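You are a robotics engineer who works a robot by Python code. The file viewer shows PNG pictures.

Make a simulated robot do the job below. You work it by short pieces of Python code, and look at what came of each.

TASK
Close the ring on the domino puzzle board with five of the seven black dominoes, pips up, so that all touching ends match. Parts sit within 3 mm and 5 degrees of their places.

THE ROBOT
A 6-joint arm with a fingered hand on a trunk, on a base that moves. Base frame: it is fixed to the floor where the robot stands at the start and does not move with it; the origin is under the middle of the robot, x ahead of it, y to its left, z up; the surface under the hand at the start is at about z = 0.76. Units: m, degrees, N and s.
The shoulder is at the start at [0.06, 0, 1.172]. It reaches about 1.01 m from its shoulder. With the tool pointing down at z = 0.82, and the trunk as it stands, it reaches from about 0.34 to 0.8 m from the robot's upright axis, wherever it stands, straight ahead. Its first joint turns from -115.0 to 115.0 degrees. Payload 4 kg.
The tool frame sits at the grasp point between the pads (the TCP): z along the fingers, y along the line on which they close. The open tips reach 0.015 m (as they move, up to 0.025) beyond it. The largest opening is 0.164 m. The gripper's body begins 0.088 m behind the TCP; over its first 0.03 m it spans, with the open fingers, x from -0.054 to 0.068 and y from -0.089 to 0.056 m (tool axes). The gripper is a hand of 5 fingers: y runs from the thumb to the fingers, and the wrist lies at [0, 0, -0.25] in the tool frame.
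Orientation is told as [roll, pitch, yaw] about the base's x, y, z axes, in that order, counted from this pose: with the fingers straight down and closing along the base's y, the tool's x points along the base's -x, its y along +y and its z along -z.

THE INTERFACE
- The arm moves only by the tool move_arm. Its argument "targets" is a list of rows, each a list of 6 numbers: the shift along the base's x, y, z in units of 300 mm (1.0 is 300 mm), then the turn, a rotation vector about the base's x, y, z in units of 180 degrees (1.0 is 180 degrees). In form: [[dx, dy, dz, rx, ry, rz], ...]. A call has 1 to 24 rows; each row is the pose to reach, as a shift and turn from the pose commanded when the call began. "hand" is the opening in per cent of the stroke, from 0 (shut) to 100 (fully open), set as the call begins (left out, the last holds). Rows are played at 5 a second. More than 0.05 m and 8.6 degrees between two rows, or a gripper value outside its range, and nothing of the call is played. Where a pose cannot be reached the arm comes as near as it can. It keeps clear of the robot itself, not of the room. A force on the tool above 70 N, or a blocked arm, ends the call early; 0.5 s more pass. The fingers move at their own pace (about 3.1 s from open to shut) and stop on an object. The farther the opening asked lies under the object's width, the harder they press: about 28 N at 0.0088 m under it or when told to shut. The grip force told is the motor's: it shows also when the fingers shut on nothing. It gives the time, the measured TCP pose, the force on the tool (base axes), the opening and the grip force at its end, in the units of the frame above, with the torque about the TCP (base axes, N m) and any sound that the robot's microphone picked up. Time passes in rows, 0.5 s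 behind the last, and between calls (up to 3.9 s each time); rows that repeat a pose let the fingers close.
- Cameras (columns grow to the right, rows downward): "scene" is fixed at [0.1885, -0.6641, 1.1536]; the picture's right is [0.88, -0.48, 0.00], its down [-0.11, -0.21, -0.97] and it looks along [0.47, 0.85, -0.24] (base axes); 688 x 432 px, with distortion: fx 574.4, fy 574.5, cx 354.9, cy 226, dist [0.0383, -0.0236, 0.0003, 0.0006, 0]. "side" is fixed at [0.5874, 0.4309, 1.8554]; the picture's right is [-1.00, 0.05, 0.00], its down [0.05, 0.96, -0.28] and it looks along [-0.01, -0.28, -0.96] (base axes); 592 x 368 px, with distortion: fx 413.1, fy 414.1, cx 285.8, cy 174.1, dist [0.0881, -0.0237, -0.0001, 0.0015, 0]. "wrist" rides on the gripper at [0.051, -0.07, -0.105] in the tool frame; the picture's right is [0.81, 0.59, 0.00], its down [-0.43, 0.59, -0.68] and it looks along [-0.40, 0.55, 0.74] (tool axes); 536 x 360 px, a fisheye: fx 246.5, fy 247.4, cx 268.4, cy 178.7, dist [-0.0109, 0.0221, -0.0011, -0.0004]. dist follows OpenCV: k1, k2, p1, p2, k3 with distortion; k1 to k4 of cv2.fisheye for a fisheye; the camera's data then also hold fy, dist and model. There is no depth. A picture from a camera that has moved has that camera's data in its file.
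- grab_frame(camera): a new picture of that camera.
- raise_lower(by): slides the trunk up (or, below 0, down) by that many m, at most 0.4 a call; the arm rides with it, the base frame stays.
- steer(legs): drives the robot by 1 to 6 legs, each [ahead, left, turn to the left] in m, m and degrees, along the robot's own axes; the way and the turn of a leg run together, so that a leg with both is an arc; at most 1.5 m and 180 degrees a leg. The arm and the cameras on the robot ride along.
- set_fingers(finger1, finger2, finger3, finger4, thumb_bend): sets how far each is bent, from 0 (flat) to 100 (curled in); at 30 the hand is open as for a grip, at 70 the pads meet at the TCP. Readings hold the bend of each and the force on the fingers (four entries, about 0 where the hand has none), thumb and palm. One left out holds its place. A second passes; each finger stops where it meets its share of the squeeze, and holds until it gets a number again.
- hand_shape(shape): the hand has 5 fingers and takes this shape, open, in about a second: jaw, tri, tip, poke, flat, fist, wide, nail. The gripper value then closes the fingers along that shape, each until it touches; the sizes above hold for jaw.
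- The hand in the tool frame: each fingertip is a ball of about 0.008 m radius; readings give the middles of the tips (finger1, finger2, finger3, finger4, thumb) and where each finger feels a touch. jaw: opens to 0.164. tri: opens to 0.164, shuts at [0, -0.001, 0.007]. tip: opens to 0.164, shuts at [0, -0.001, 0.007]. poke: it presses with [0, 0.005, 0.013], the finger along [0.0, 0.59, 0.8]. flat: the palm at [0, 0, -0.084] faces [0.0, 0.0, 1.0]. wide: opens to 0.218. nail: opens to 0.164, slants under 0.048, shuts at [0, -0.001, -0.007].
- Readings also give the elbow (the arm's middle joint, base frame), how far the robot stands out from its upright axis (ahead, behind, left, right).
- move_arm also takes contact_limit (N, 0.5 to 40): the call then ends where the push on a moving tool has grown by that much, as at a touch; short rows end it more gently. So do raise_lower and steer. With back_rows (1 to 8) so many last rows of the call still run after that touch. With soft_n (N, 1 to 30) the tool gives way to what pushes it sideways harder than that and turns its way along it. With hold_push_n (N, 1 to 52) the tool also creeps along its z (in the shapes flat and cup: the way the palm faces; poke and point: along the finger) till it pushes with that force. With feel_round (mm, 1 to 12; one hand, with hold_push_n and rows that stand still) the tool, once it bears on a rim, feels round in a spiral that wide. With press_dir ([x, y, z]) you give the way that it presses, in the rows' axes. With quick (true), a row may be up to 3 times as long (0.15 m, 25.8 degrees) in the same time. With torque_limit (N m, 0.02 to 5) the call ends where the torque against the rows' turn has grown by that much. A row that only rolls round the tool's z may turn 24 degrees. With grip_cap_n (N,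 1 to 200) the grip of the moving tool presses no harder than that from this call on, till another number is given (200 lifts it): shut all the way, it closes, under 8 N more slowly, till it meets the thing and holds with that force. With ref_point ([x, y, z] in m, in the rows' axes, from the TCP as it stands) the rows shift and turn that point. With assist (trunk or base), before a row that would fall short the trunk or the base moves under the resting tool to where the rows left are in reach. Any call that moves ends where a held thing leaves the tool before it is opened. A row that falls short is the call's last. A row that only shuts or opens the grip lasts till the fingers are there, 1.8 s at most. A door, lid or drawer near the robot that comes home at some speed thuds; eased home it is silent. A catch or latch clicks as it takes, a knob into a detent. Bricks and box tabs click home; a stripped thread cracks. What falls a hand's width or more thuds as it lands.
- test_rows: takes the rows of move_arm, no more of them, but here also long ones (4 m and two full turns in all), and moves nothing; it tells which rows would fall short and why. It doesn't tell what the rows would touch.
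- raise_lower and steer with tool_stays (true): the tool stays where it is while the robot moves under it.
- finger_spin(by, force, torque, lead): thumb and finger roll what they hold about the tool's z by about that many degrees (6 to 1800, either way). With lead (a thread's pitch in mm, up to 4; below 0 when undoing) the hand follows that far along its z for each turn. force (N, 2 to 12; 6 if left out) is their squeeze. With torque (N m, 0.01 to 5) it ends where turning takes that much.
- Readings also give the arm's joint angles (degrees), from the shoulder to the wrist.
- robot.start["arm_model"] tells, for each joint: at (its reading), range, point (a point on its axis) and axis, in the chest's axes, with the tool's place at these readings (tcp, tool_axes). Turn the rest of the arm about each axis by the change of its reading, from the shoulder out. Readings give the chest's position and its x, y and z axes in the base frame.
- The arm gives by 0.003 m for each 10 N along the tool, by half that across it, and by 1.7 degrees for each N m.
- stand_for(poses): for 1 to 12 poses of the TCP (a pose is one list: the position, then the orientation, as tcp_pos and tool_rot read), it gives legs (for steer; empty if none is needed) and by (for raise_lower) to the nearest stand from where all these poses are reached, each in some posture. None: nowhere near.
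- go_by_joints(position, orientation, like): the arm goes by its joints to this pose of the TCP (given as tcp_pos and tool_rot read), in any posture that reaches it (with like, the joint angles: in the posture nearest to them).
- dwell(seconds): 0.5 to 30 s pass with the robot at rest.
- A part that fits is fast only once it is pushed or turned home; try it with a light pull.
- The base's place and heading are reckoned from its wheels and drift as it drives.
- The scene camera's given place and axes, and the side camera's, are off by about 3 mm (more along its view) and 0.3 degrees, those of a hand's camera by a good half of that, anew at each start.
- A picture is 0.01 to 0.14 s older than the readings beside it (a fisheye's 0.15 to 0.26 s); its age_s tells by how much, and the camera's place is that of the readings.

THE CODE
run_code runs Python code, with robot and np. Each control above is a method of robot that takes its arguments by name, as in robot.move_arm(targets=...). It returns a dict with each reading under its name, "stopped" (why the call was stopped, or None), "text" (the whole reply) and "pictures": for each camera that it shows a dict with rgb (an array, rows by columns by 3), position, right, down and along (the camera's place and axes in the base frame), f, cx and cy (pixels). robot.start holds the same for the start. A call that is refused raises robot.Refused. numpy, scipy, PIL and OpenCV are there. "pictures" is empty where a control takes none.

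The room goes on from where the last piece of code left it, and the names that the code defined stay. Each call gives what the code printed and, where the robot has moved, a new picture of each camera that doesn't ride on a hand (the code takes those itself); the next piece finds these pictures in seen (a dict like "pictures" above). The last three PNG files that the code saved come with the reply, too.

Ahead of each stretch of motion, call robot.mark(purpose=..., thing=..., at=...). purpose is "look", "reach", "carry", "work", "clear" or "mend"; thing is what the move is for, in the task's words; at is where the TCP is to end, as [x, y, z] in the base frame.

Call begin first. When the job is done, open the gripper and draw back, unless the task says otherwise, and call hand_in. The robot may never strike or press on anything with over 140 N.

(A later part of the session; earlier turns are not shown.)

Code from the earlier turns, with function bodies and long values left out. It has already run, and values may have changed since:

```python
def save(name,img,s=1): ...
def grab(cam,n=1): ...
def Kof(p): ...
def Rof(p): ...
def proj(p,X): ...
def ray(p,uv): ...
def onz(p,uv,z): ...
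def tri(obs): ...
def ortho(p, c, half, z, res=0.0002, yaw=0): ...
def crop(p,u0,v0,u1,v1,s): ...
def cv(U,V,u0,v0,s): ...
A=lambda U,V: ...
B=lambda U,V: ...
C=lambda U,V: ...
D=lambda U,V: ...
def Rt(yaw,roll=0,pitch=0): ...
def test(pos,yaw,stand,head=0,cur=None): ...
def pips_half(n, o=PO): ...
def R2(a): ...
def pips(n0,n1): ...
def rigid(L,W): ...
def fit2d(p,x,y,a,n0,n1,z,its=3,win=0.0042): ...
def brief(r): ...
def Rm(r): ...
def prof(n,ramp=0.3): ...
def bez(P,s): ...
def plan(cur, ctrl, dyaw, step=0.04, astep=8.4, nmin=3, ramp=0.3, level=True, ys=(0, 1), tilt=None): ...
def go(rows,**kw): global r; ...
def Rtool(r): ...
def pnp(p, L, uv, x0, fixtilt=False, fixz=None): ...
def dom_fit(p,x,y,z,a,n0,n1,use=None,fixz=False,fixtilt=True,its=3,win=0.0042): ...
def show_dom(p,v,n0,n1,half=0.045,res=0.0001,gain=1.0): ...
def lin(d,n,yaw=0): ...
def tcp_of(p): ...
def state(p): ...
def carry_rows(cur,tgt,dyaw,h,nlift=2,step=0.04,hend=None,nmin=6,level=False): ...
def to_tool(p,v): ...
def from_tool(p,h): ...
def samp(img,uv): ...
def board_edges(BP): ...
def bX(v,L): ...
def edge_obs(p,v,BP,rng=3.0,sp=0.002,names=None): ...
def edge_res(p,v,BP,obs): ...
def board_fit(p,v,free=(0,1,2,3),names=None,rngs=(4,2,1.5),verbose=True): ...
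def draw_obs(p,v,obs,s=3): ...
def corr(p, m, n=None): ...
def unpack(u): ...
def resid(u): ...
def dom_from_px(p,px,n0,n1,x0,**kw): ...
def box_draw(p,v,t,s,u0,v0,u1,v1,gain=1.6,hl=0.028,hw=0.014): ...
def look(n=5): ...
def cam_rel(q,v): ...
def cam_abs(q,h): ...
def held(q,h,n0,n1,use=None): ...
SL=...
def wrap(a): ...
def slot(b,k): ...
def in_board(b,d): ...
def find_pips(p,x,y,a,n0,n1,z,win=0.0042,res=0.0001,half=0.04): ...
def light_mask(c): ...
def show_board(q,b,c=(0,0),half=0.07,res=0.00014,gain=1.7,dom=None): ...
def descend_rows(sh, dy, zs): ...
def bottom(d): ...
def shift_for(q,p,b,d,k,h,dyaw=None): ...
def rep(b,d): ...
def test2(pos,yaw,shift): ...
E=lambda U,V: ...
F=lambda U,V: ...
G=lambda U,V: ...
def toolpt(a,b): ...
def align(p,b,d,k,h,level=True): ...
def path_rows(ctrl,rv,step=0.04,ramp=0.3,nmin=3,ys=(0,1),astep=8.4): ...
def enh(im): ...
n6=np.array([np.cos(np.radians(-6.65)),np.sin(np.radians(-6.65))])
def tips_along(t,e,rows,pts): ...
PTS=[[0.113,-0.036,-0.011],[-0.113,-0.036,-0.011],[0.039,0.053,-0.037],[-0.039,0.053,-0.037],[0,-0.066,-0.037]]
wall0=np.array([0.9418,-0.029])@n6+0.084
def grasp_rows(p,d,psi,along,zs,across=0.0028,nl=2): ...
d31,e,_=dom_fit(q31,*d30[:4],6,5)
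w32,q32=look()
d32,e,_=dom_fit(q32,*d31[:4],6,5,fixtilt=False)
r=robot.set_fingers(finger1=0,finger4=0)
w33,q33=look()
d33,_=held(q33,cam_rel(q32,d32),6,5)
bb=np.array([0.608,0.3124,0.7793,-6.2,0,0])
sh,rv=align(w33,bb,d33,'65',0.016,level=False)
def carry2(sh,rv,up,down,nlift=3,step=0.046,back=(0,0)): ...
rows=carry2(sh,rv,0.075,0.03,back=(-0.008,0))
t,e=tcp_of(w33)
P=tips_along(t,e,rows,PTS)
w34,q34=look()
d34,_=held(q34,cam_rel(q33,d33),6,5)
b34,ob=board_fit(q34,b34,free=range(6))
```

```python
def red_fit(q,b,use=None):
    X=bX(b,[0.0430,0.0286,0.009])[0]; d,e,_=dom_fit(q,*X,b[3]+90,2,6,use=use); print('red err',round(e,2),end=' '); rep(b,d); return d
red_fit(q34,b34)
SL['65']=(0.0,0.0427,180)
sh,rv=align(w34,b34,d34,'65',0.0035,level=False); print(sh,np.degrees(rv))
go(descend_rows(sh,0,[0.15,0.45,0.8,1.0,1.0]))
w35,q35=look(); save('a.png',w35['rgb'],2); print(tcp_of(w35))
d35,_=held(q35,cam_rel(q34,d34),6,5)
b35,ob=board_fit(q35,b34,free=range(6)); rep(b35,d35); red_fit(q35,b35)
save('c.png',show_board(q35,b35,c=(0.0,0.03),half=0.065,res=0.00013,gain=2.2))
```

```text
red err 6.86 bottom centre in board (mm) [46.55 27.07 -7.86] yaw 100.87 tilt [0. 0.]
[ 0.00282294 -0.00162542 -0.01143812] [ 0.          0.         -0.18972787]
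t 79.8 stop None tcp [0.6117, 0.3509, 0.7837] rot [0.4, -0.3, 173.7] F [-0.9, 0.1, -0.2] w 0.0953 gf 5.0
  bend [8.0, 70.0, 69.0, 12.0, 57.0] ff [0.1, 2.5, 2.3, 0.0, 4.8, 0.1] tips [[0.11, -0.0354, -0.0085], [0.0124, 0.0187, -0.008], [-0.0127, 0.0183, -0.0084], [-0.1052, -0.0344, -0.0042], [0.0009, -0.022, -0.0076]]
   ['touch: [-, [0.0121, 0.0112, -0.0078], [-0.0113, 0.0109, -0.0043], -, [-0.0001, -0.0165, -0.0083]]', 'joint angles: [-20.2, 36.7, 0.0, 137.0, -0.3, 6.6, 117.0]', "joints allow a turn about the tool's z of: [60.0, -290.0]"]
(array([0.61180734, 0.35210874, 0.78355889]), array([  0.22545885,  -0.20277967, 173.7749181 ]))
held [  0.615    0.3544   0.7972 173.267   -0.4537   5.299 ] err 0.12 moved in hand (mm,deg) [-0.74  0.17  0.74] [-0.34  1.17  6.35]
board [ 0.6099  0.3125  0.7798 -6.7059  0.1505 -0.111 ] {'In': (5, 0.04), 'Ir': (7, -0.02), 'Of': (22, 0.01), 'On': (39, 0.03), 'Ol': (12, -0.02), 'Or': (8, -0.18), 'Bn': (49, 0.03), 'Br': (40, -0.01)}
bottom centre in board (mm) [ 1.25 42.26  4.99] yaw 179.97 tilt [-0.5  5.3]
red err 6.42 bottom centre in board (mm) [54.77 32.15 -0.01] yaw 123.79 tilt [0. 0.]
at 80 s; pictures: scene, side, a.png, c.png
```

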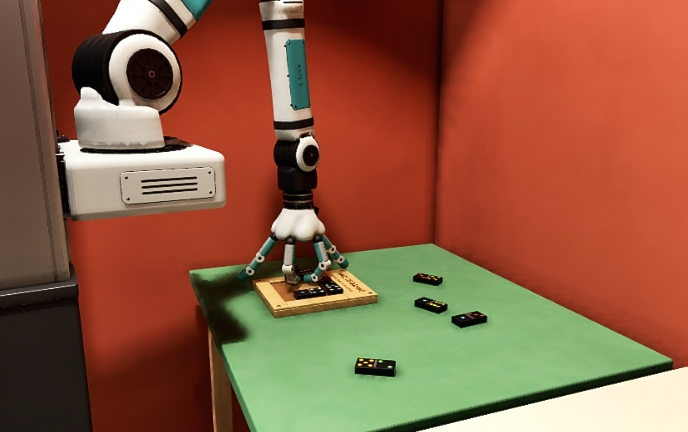

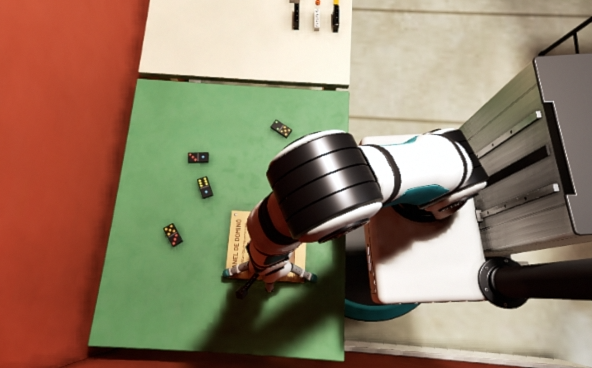

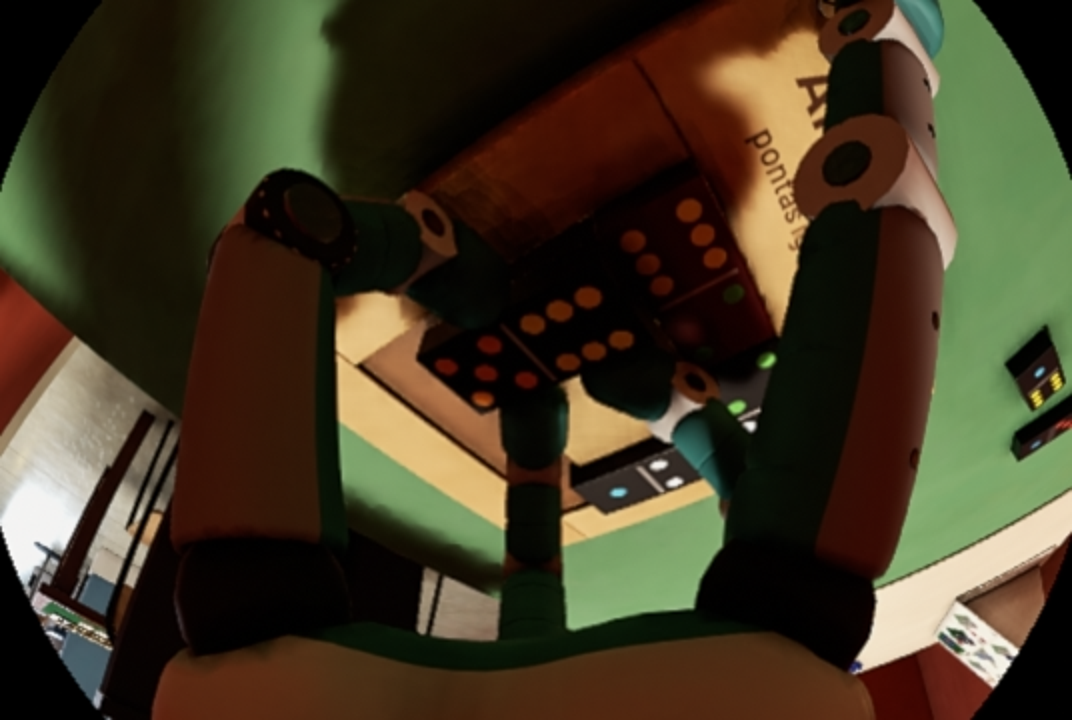

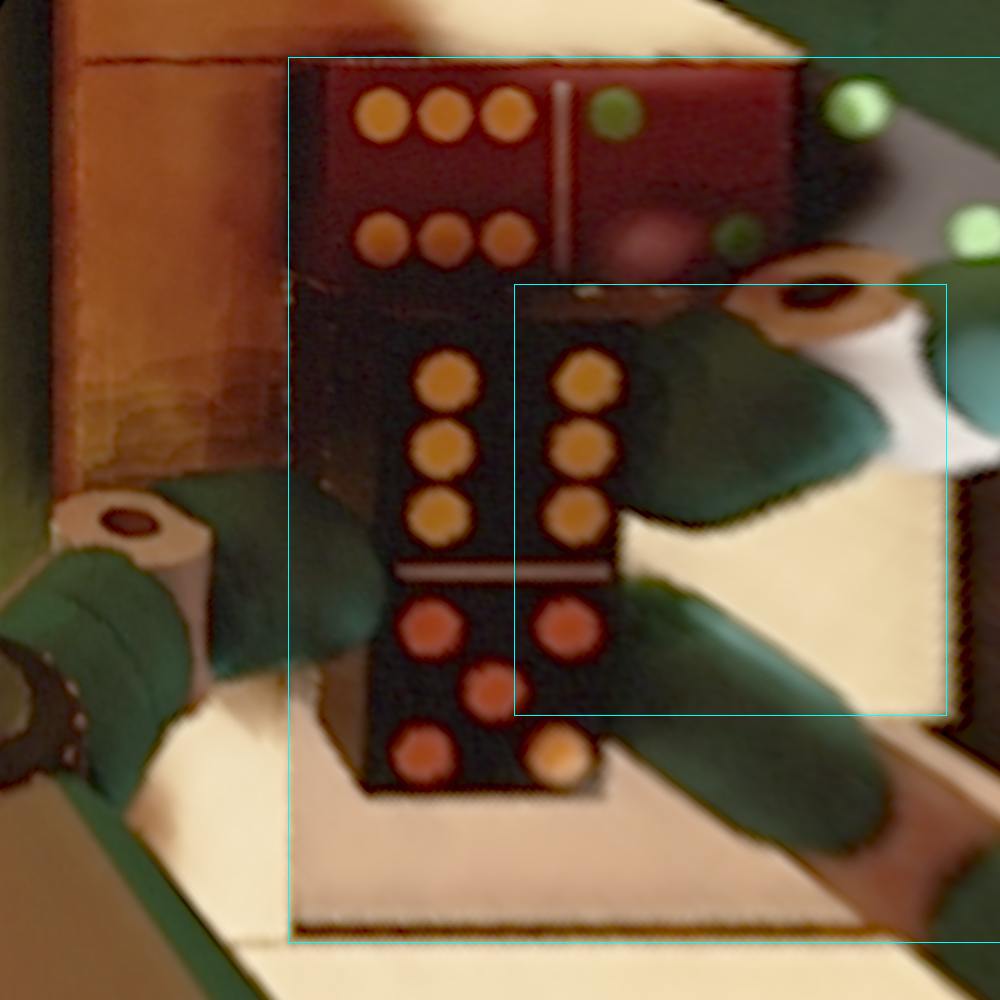

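```python
sh=Rt(-6.5).apply([-0.0015,0.0004,0]); 
go([[sh[0]/0.3,sh[1]/0.3,0,0,0,0],[sh[0]/0.3,sh[1]/0.3,-0.0008/0.3,0,0,0],[sh[0]/0.3,sh[1]/0.3,-0.0016/0.3,0,0,0],[sh[0]/0.3,sh[1]/0.3,-0.0016/0.3,0,0,0]])
w36,q36=look(); save('a.png',w36['rgb'],2); print(tcp_of(w36))
d36,_=held(q36,cam_rel(q35,d35),6,5)
b36,ob=board_fit(q36,b35,free=range(6)); rep(b36,d36)
def red_fit(q,b):
    X=bX(b,[0.0430,0.0286,0.009])[0]; p=dict(q); p['rgb']=np.repeat(q['rgb'][:,:,1:2],3,2)*2
    d,e,_=dom_fit(p,*X,b[3]+90,2,6,use=[1,2,3,4,5,6,7]); print('red err',round(e,2),end=' '); rep(b,d); return d
red_fit(q36,b36); red_fit(q34,b34)
save('c.png',show_board(q36,b36,c=(0.0,0.03),half=0.065,res=0.00013,gain=2.2))
```

```text
t 80.7 stop None tcp [0.6095, 0.3506, 0.7811] rot [0.4, -0.3, 173.7] F [-0.1, 0.6, -0.4] w 0.0953 gf 4.7
  bend [8.0, 69.0, 69.0, 12.0, 57.0] ff [0.0, 2.4, 2.3, 0.1, 4.6, 0.0] tips [[0.11, -0.0354, -0.0085], [0.0124, 0.0187, -0.008], [-0.0127, 0.0183, -0.0084], [-0.1052, -0.0344, -0.0042], [0.0009, -0.022, -0.0076]]
   ['touch: [-, [0.0138, 0.0114, -0.0051], [-0.0115, 0.0107, -0.0042], -, [0.0002, -0.0171, -0.0077]]', 'joint angles: [-20.3, 36.9, 0.0, 137.3, -0.3, 6.2, 117.0]', "joints allow a turn about the tool's z of: [60.0, -290.0]"]
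(array([0.60947118, 0.35027535, 0.78214938]), array([  0.2222871 ,  -0.3058754 , 173.73102397]))
held [  0.6128   0.3523   0.7952 173.1379  -0.743    3.8588] err 0.12 moved in hand (mm,deg) [ 0.11 -0.2  -0.53] [-0.08 -0.29 -1.34]
board [ 0.6093  0.3107  0.7796 -6.4254  0.2191  0.0611] {'In': (5, 0.07), 'Ir': (5, -0.0), 'Of': (17, 0.03), 'On': (38, 0.07), 'Ol': (11, 0.05), 'Or': (8, -0.15), 'Bf': (18, 0.11), 'Bn': (48, 0.08), 'Br': (42, -0.09)}
bottom centre in board (mm) [-0.42 41.96  3.25] yaw 179.56 tilt [-0.7  3.9]
red err 0.09 bottom centre in board (mm) [42.52 28.39 -4.41] yaw 90.39 tilt [0. 0.]
red err 0.07 bottom centre in board (mm) [42.65 28.04 -4.67] yaw 90.07 tilt [0. 0.]
at 81 s; pictures: scene, side, a.png, c.png
```

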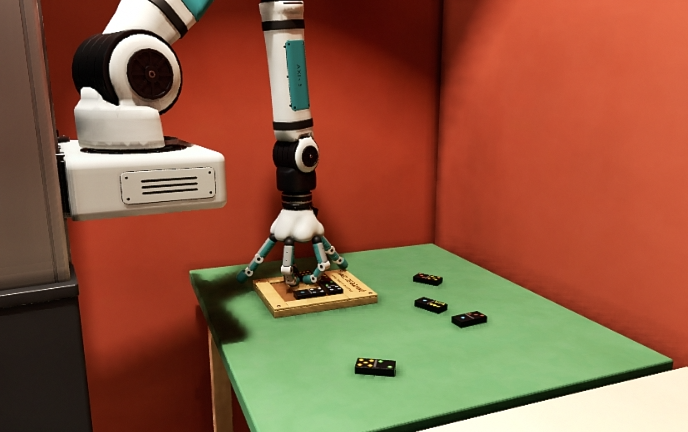

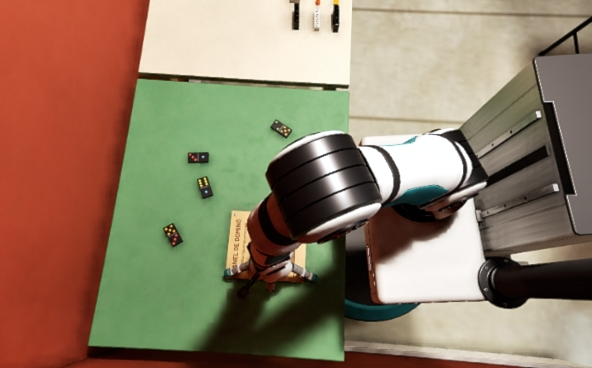

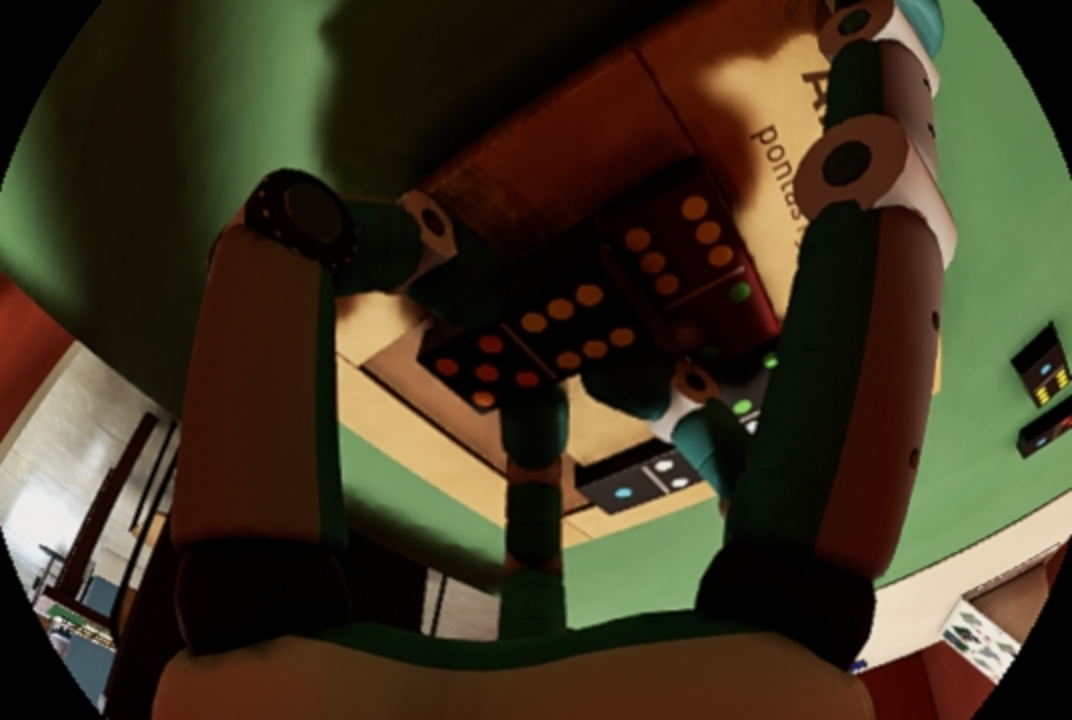

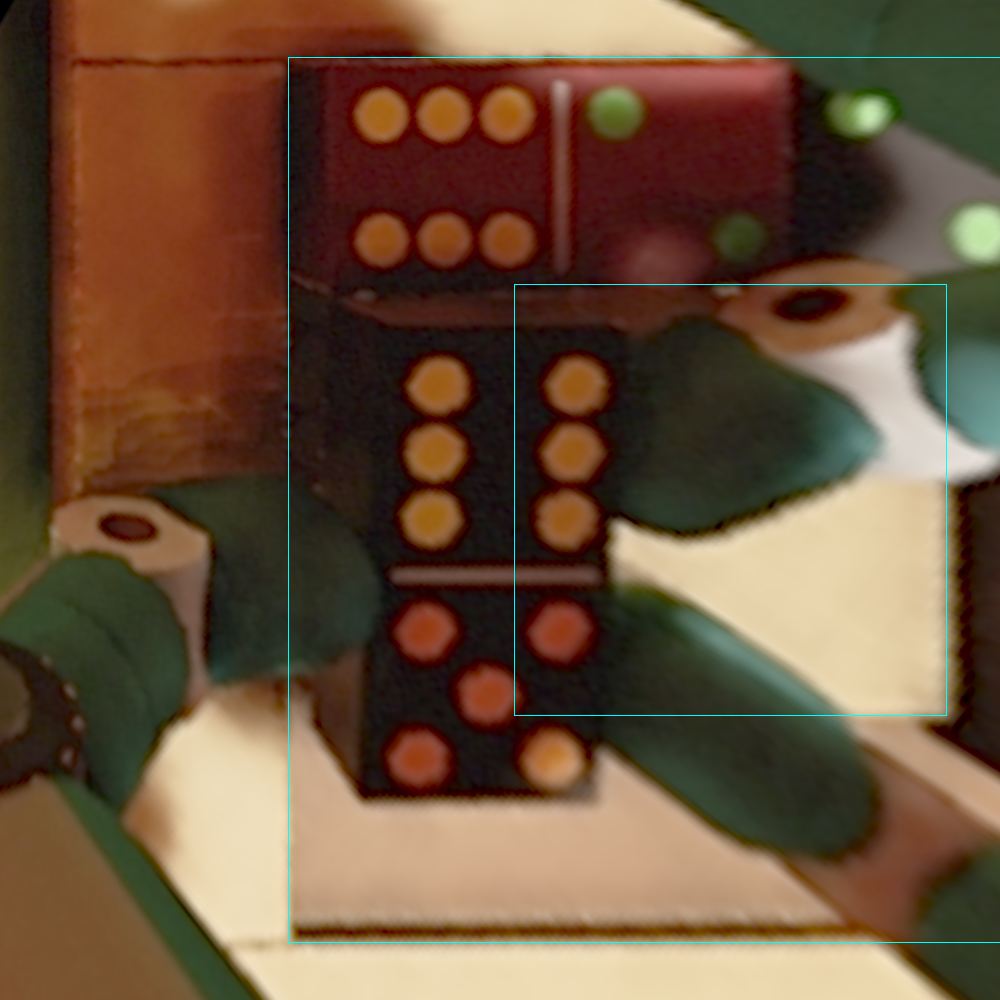

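```python
sh=Rt(-6.5).apply([0.0001,0.0007,0])
go([[sh[0]/0.3,sh[1]/0.3,z/0.3,0,0,0] for z in (-0.0005,-0.0013,-0.0022,-0.0030,-0.0038)],contact_limit=2.5)
w37,q37=look(); save('a.png',w37['rgb'],2); print(tcp_of(w37))
d37,_=held(q37,cam_rel(q36,d36),6,5)
b37,ob=board_fit(q37,b36,free=range(6)); rep(b37,d37); red_fit(q37,b37)
save('c.png',show_board(q37,b37,c=(0.0,0.03),half=0.065,res=0.00013,gain=2.2))
```

```text
t 82.2 stop None tcp [0.6106, 0.3507, 0.7789] rot [0.3, -0.3, 173.8] F [-1.1, 0.6, 2.1] w 0.0956 gf 6.0
  bend [6.0, 69.0, 69.0, 12.0, 57.0] ff [0.5, 4.5, 2.2, 0.1, 4.5, 0.1] tips [[0.11, -0.0354, -0.0085], [0.0124, 0.0187, -0.008], [-0.0127, 0.0183, -0.0084], [-0.1052, -0.0344, -0.0042], [0.0009, -0.022, -0.0076]]
   ['touch: [[0.1093, -0.0359, -0.0005], [0.0135, 0.0107, -0.0055], [-0.0118, 0.0113, -0.0049], -, [-0.0005, -0.0174, -0.0078]]', 'joint angles: [-20.4, 37.6, 0.0, 137.0, -1.1, 5.8, 117.9]', "joints allow a turn about the tool's z of: [60.0, -290.0]"]
(array([0.60943418, 0.35047057, 0.77825823]), array([  0.28692585,  -0.12010096, 173.6836854 ]))
held [  0.6126   0.3525   0.7913 173.0449  -0.5829   4.0134] err 0.11 moved in hand (mm,deg) [-0.05  0.01 -0.02] [-0.05  0.1  -0.03]
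board [ 0.6095  0.3103  0.7795 -6.4912  0.2023 -0.0472] {'In': (7, 0.08), 'Ir': (5, -0.07), 'Of': (16, 0.0), 'On': (37, 0.07), 'Ol': (11, 0.13), 'Or': (8, -0.22), 'Bf': (38, 0.12), 'Bn': (47, 0.09), 'Br': (43, -0.09)}
bottom centre in board (mm) [-0.78 42.4  -0.62] yaw 179.54 tilt [-0.6  4. ]
red err 0.67 bottom centre in board (mm) [43.01 29.51 -2.9 ] yaw 91.99 tilt [0. 0.]
at 82 s; pictures: scene, side, a.png, c.png
```

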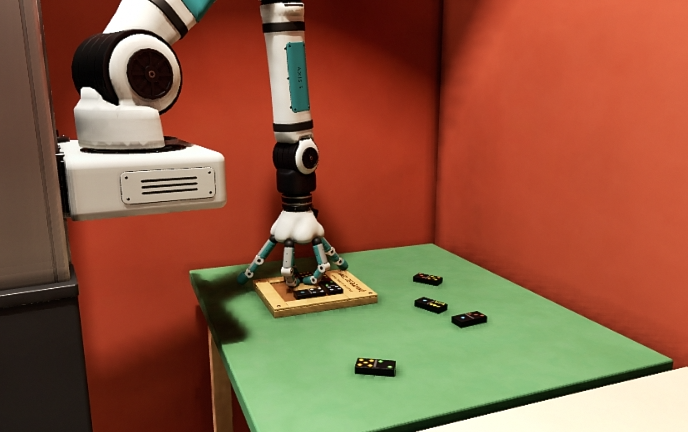

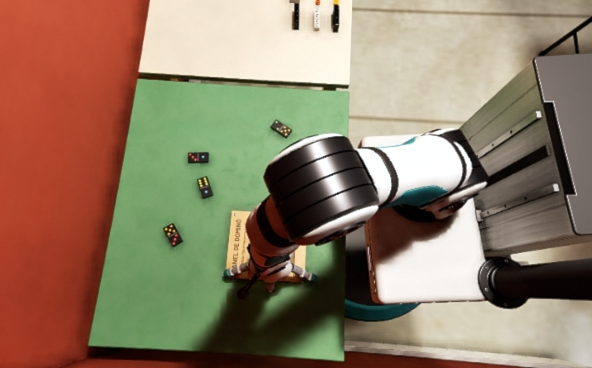

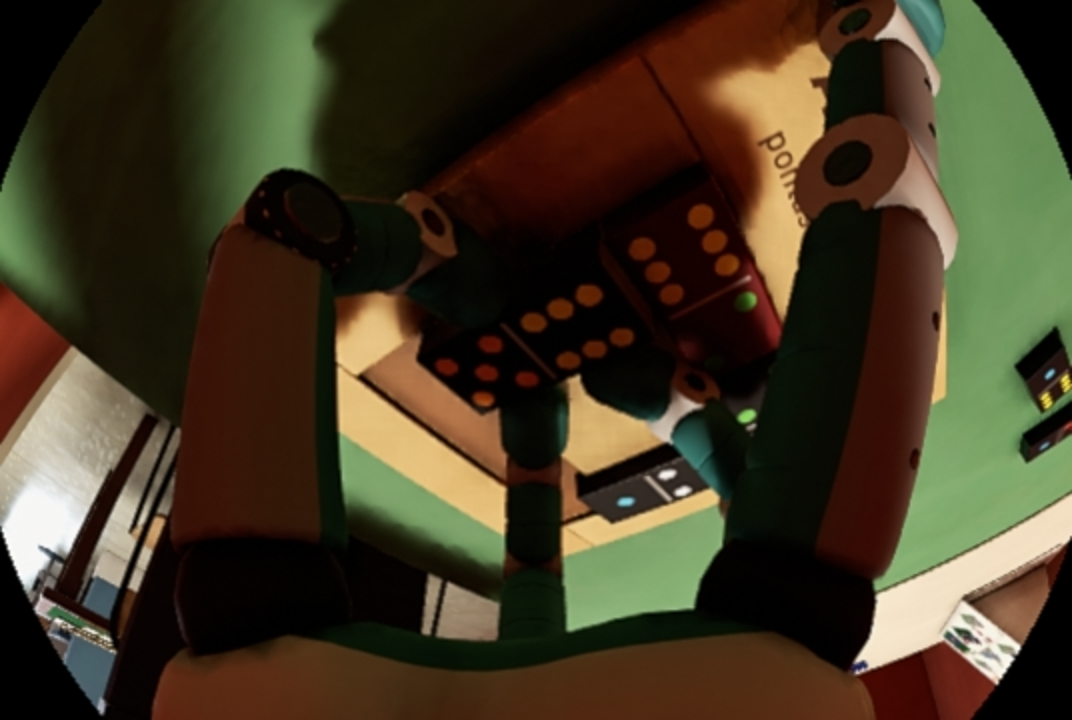

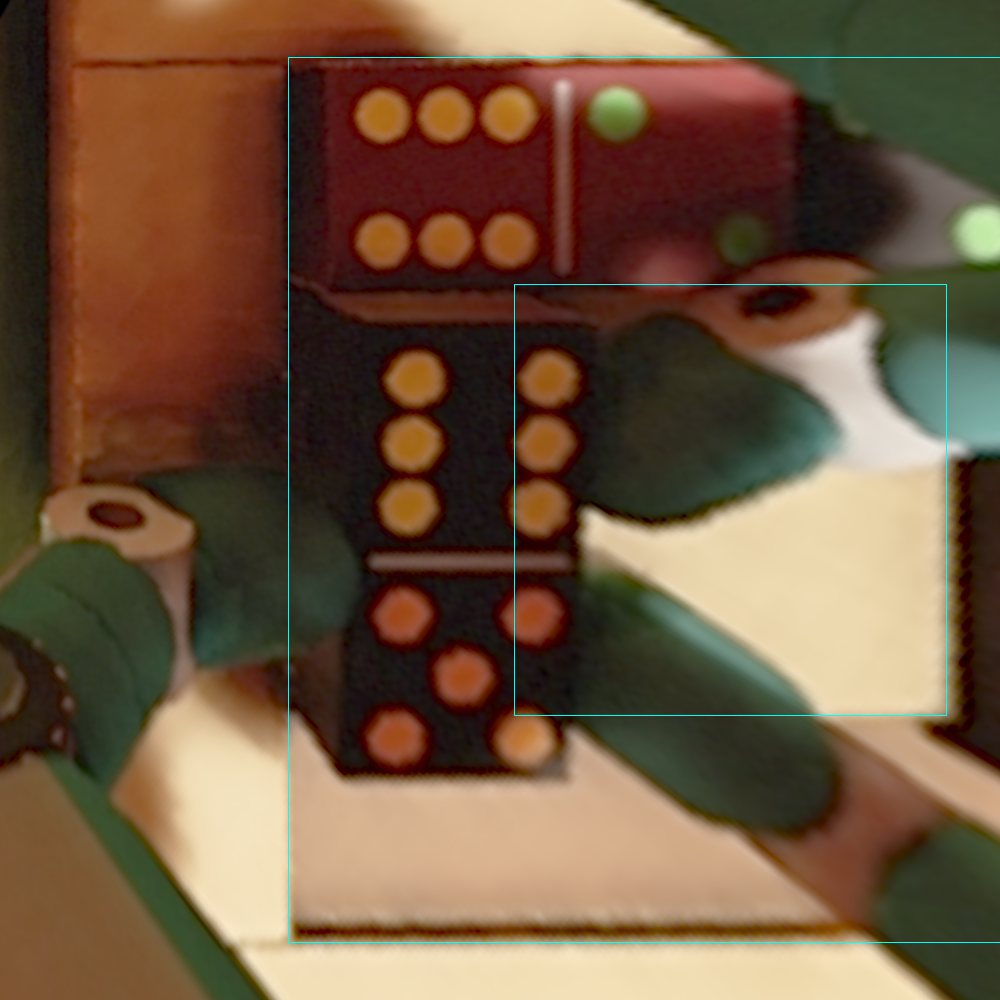

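```python
robot.mark(purpose='clear',thing='black domino 5-6',at=[0.609,0.350,0.805])
go([[0,0,z/0.3,0,0,0] for z in (0.0003,0.0006,0.001,0.003,0.009,0.018,0.026)],hand=22)
w38,q38=look(); save('a.png',w38['rgb'],2); print(tcp_of(w38))
b38,ob=board_fit(q38,b37,free=range(6))
def seat(q,b,k,use=None,da=0,db=0):
    a,bb_,y=SL[k]; X=bX(b,[a+da,bb_+db,0.0088])[0]
    d,e,_=dom_fit(q,*X,b[3]+y,int(k[0]),int(k[1]),use=use,fixtilt=False); print(k,'err',round(e,2),end=' '); rep(b,d); return d
X=bX(b38,[0,0.0428,0.009])[0]
save('b.png',show_dom(q38,[*X,b38[3]+180],6,5,gain=2))
s1=grab('scene',6); save('c.png',crop(s1,235,235,385,325,8))
```

```text
t 84.8 stop None tcp [0.6108, 0.3508, 0.8039] rot [0.3, -0.3, 173.8] F [0.9, -0.4, -0.4] w 0.0365 gf 0.0
  bend [0.0, 66.0, 66.0, 0.0, 55.0] ff [0.1, 0.0, 0.0, 0.1, 0.0, 0.1] tips [[0.113, -0.037, -0.0108], [0.0165, 0.0215, -0.0075], [-0.0151, 0.021, -0.0072], [-0.1122, -0.0376, -0.0103], [-0.0002, -0.026, -0.0075]]
   ['joint angles: [-20.4, 32.5, 0.0, 138.6, -0.1, 9.2, 116.9]', "joints allow a turn about the tool's z of: [60.0, -290.0]"]
(array([0.60931107, 0.35109312, 0.8040898 ]), array([  0.31362999,  -0.34084725, 173.7573549 ]))
board [ 0.6085  0.3109  0.7809 -6.041  -0.0673 -0.0099] {'If': (9, 0.38), 'In': (3, 0.23), 'Il': (1, -0.88), 'Ir': (6, -0.17), 'Of': (9, 0.41), 'On': (32, -0.01), 'Ol': (9, -0.04), 'Or': (8, -0.13), 'Bf': (1, 1.42), 'Bn': (54, -0.0), 'Br': (38, -0.0)}
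at 85 s; pictures: scene, side, a.png, b.png, c.png
```

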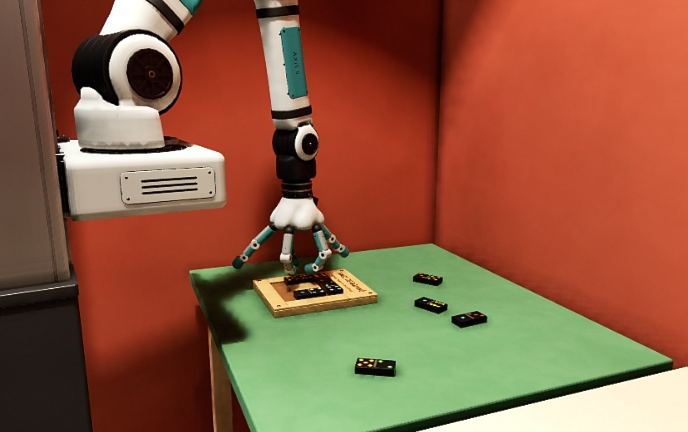

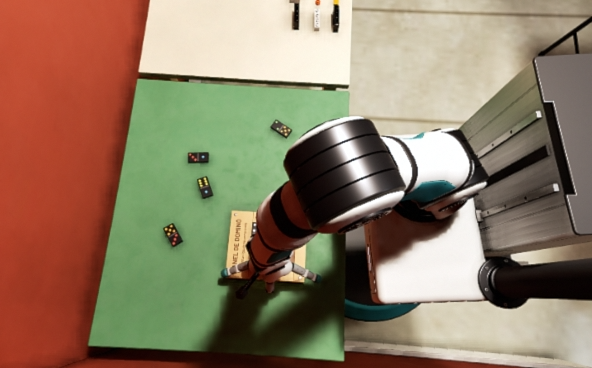

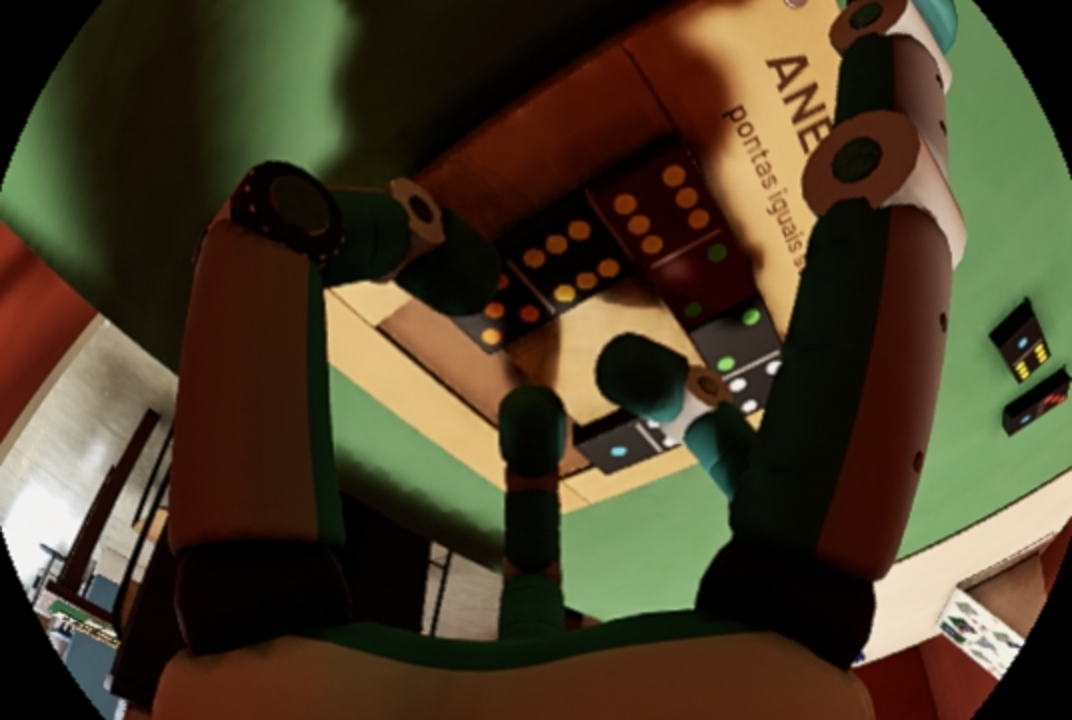

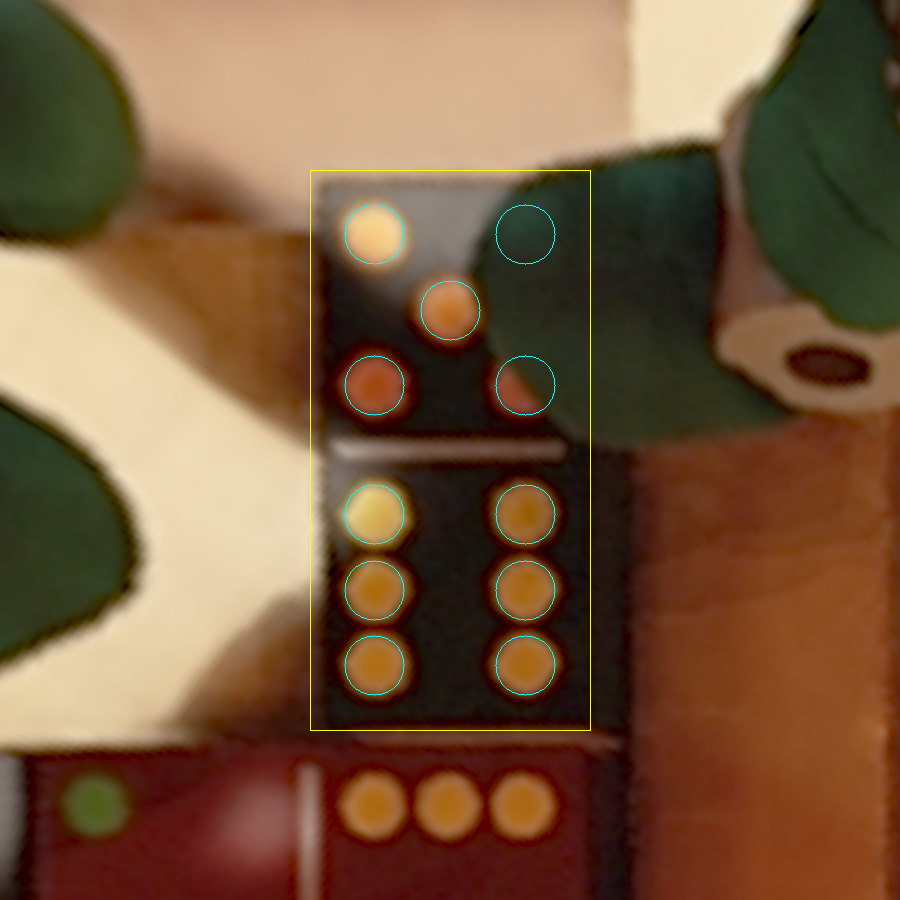

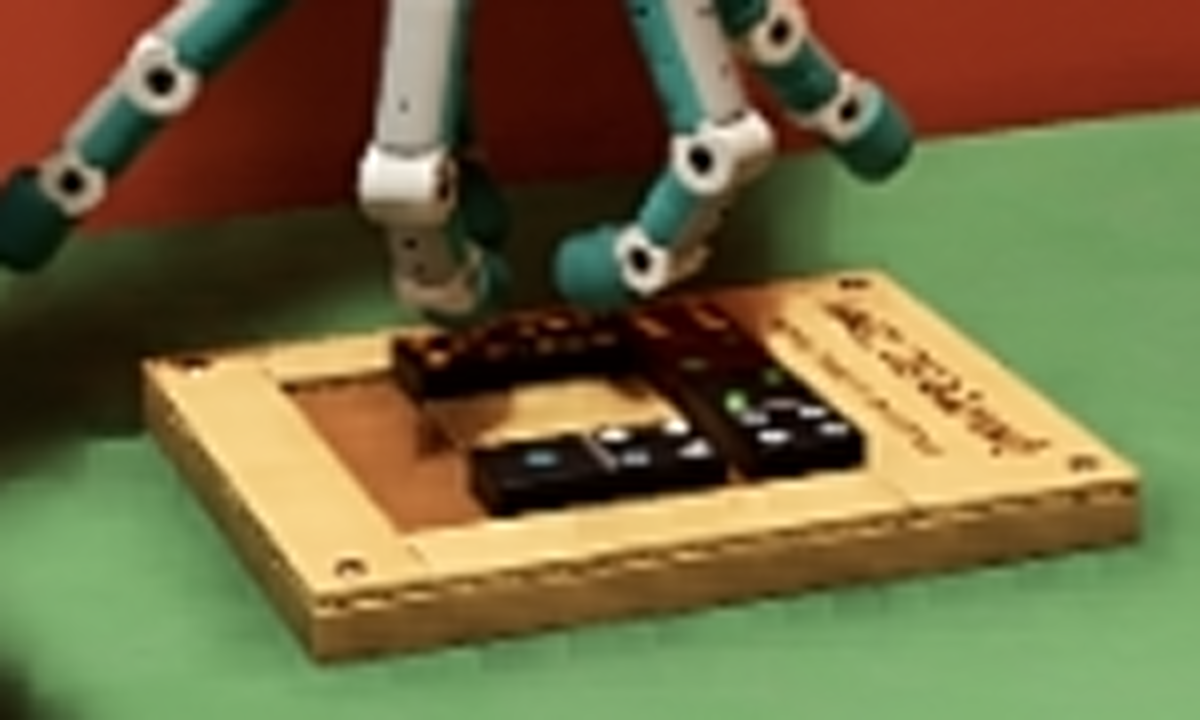

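```python
seat(q38,b38,'65',use=[0,1,2,3,4,5,7,9,10])
t,e=tcp_of(w38); tgt=np.array([0.813,0.0625,0.812]); sh=tgt-t
rv=np.array([0,0,np.radians(168.0)])
def carry2(sh,rv,up,down,nlift=3,step=0.046,back=(0,0),yr=None):
    P=[np.zeros(3),np.array([back[0],back[1],up]),np.r_[sh[:2]*0.5,up],sh+[0,0,down],sh]; ang=np.degrees(np.linalg.norm(rv))
    for n in range(8,25):
        ss=prof(n,0.25); pos=np.array([bez(P,s) for s in ss]); sy=np.r_[np.zeros(nlift),prof(n-nlift,yr or (0.2 if ang<140 else 0.15))]
        if np.linalg.norm(np.diff(np.vstack([P[0],pos]),axis=0),axis=1).max()<=step and np.diff(np.r_[0,sy]).max()*ang<=8.45: break
    else: raise Exception('too long')
    return [[float(v) for v in np.r_[q/0.3,np.array(rv)*s/np.pi]] for q,s in zip(pos,sy)]
rows=carry2(sh,rv,0.025,0.012,nlift=0)
tr=robot.test_rows(targets=rows)['text']; print(len(rows),tr[:200])
if tr.startswith('every'):
    robot.mark(purpose='reach',thing='black domino 1-3',at=[0.814,0.062,0.762])
    go(rows,hand=24)
    r=robot.steer(legs=[[-0.10,0,0]],tool_stays=True); brief(r); print(r['robot x, y, heading'])
    w39,q39=look(); save('a.png',w39['rgb'],2); print(tcp_of(w39))
    save('b.png',show_dom(q39,[0.804,0.060,0.774,-1],1,3,gain=1.6))
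```

```text
65 err 0.04 bottom centre in board (mm) [-0.25 42.81 -3.62] yaw -179.8 tilt [-1.  -0.3]
23 every row is in reach
fingertips at the last pose, as now bent (base frame): [[0.695, 0.063, 0.822], [0.805, 0.088, 0.818], [0.835, 0.078, 0.818], [0.909, -0.007, 0.822], [0.806, 0.038, 0.819]]
t 90.0 stop None tcp [0.8144, 0.0632, 0.8115] rot [0.1, -0.4, -18.0] F [0.7, -0.4, -0.5] w 0.0383 gf 0.0
  bend [0.0, 65.0, 66.0, 0.0, 54.0] ff [0.0, 0.0, 0.0, 0.1, 0.0, 0.1] tips [[0.113, -0.037, -0.0108], [0.0163, 0.0225, -0.0071], [-0.0155, 0.0217, -0.007], [-0.1116, -0.0368, -0.0108], [-0.0001, -0.0267, -0.0084]]
   ['joint angles: [19.4, 47.0, 0.0, 100.9, 0.4, 31.7, -91.5]', "joints allow a turn about the tool's z of: [260.0, -80.0]"]
t 92.6 stop None tcp [0.8119, 0.0608, 0.8111] rot [0.2, -0.3, -18.1] F [0.1, -0.5, 0.0] w 0.0383 gf 0.1
  bend [0.0, 65.0, 66.0, 0.0, 54.0] ff [0.0, 0.1, 0.0, 0.1, 0.0, 0.0] tips [[0.113, -0.037, -0.0108], [0.0163, 0.0225, -0.0071], [-0.0155, 0.0217, -0.007], [-0.1116, -0.0368, -0.0108], [-0.0001, -0.0267, -0.0084]]
   ['joint angles: [16.3, 57.9, 0.0, 78.2, 0.2, 43.6, -88.2]']
[0.1467, 0.2391, -0.0]
(array([0.81127146, 0.06211352, 0.81158061]), array([  0.11171825,  -0.15004402, -18.2580708 ]))
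at 93 s; pictures: scene, side, a.png, b.png
```

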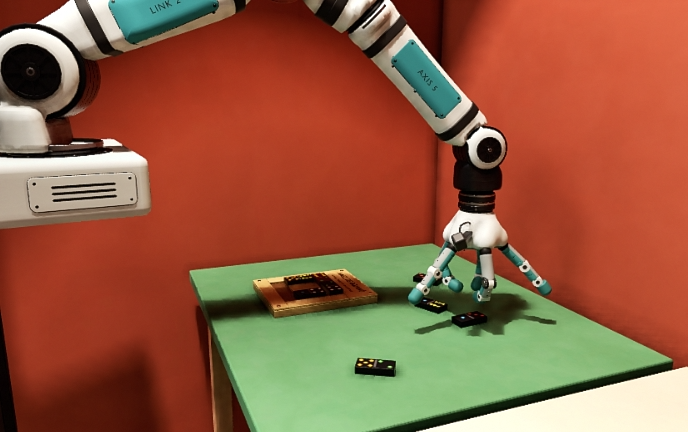

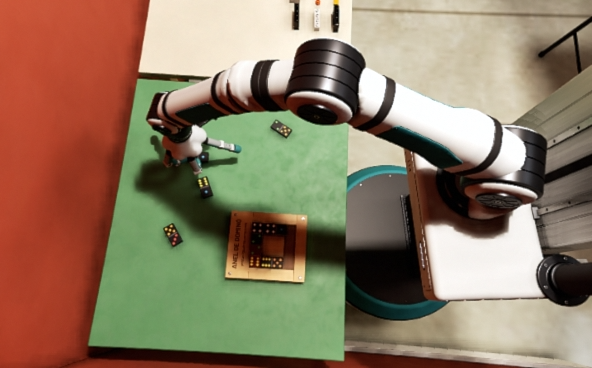

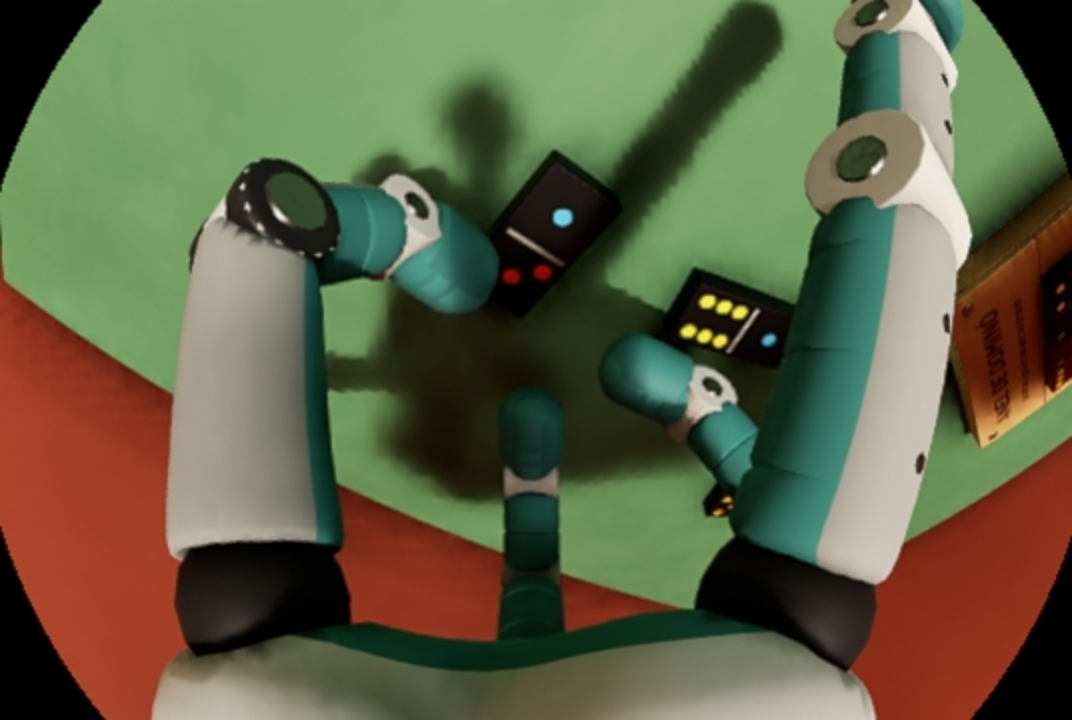

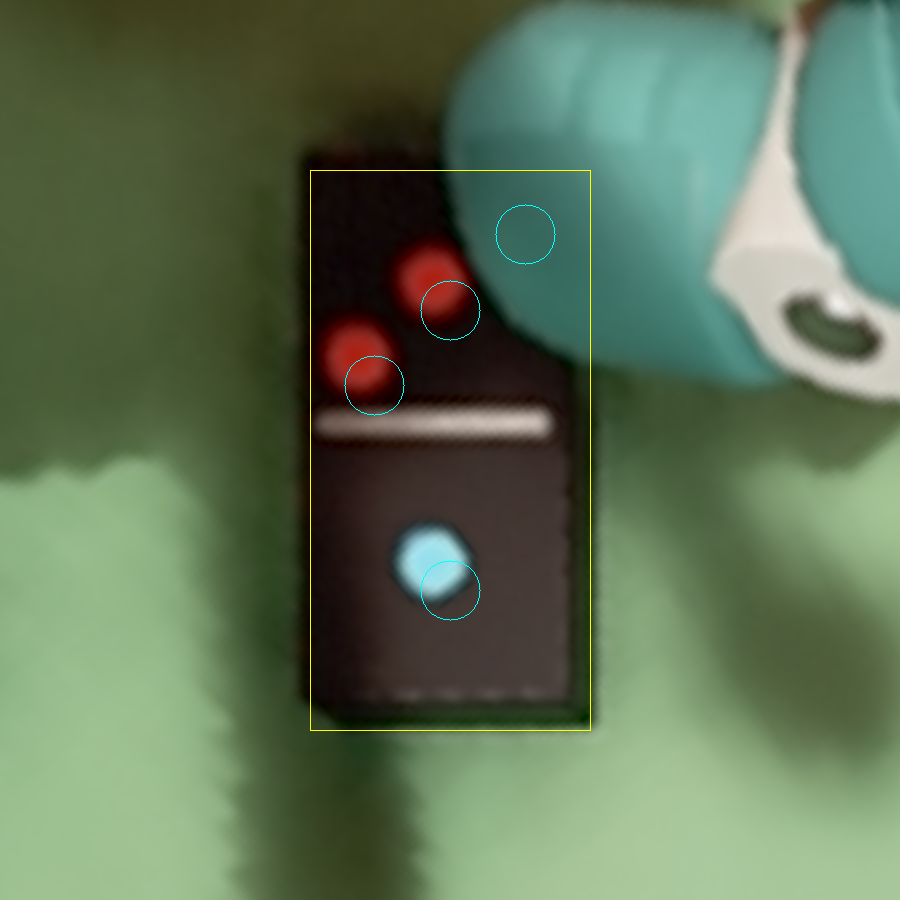

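```python
d39,e,_=dom_fit(q39,0.8068,0.0618,0.774,-1,1,3,use=[0,1,2]); print(np.round(d39,4),e)
d16_,e,_=dom_fit(q39,0.7885,0.1485,0.774,-73,1,6,fixz=True); print('1-6',np.round(d16_,4),e)
rows=grasp_rows(w39,d39,d39[3],0.010,[0.045,0.040,0.035,0.030,0.025,0.020,0.015,0.010,0.006,0.003,0.001,-0.001,-0.003],across=0.0026,nl=4)
go(rows,contact_limit=2.5)
w40,q40=look(); save('a.png',w40['rgb'],2); print(tcp_of(w40))
d40,e,_=dom_fit(q40,*d39[:4],1,3); print(np.round(d40,4),e,np.round(to_tool(w40,d40)[0]*1000,1))
```

```text
[ 0.8066  0.0615  0.7743 -1.1437  0.      0.    ] 0.02715250730487739
1-6 [  0.7873   0.1477   0.774  -72.166    0.       0.    ] 0.07044677864131794
goal [0.8167 0.0639] dxy [5.4 1.8] dyaw 17.11 height 0.0491
t 96.0 stop stopped in row 13: the force on the tool changed by as much as was asked; the commanded pose now lies on the row's line, as far along as the tool got tcp [0.8174, 0.0638, 0.7601] rot [-0.2, -0.5, -1.2] F [0.3, -0.3, 0.7] w 0.0386 gf 0.1
  bend [0.0, 66.0, 66.0, 0.0, 54.0] ff [0.1, 0.6, 0.2, 0.1, 0.0, 0.0] tips [[0.113, -0.037, -0.0108], [0.016, 0.022, -0.0086], [-0.0159, 0.0219, -0.0075], [-0.1116, -0.0368, -0.0108], [-0.0001, -0.0267, -0.0084]]
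   ['touch: [-, [0.0156, 0.022, 0.0002], -, -, -]', 'joint angles: [15.9, 64.6, 0.0, 73.7, 0.0, 41.2, -104.6]', "joints allow a turn about the tool's z of: [270.0, -60.0]", "stopped in row 13: the force on the tool changed by as much as was asked; the commanded pose now lies on the row's line, as far along as the tool got"]
(array([0.81764269, 0.06482587, 0.76037503]), array([-0.16999351, -0.20016936, -1.38531237]))
[ 0.8049  0.0613  0.7739 -1.1356  0.      0.    ] 0.09608393775585937 [-12.6  -3.9  13.6]
at 96 s; pictures: scene, side, a.png
```

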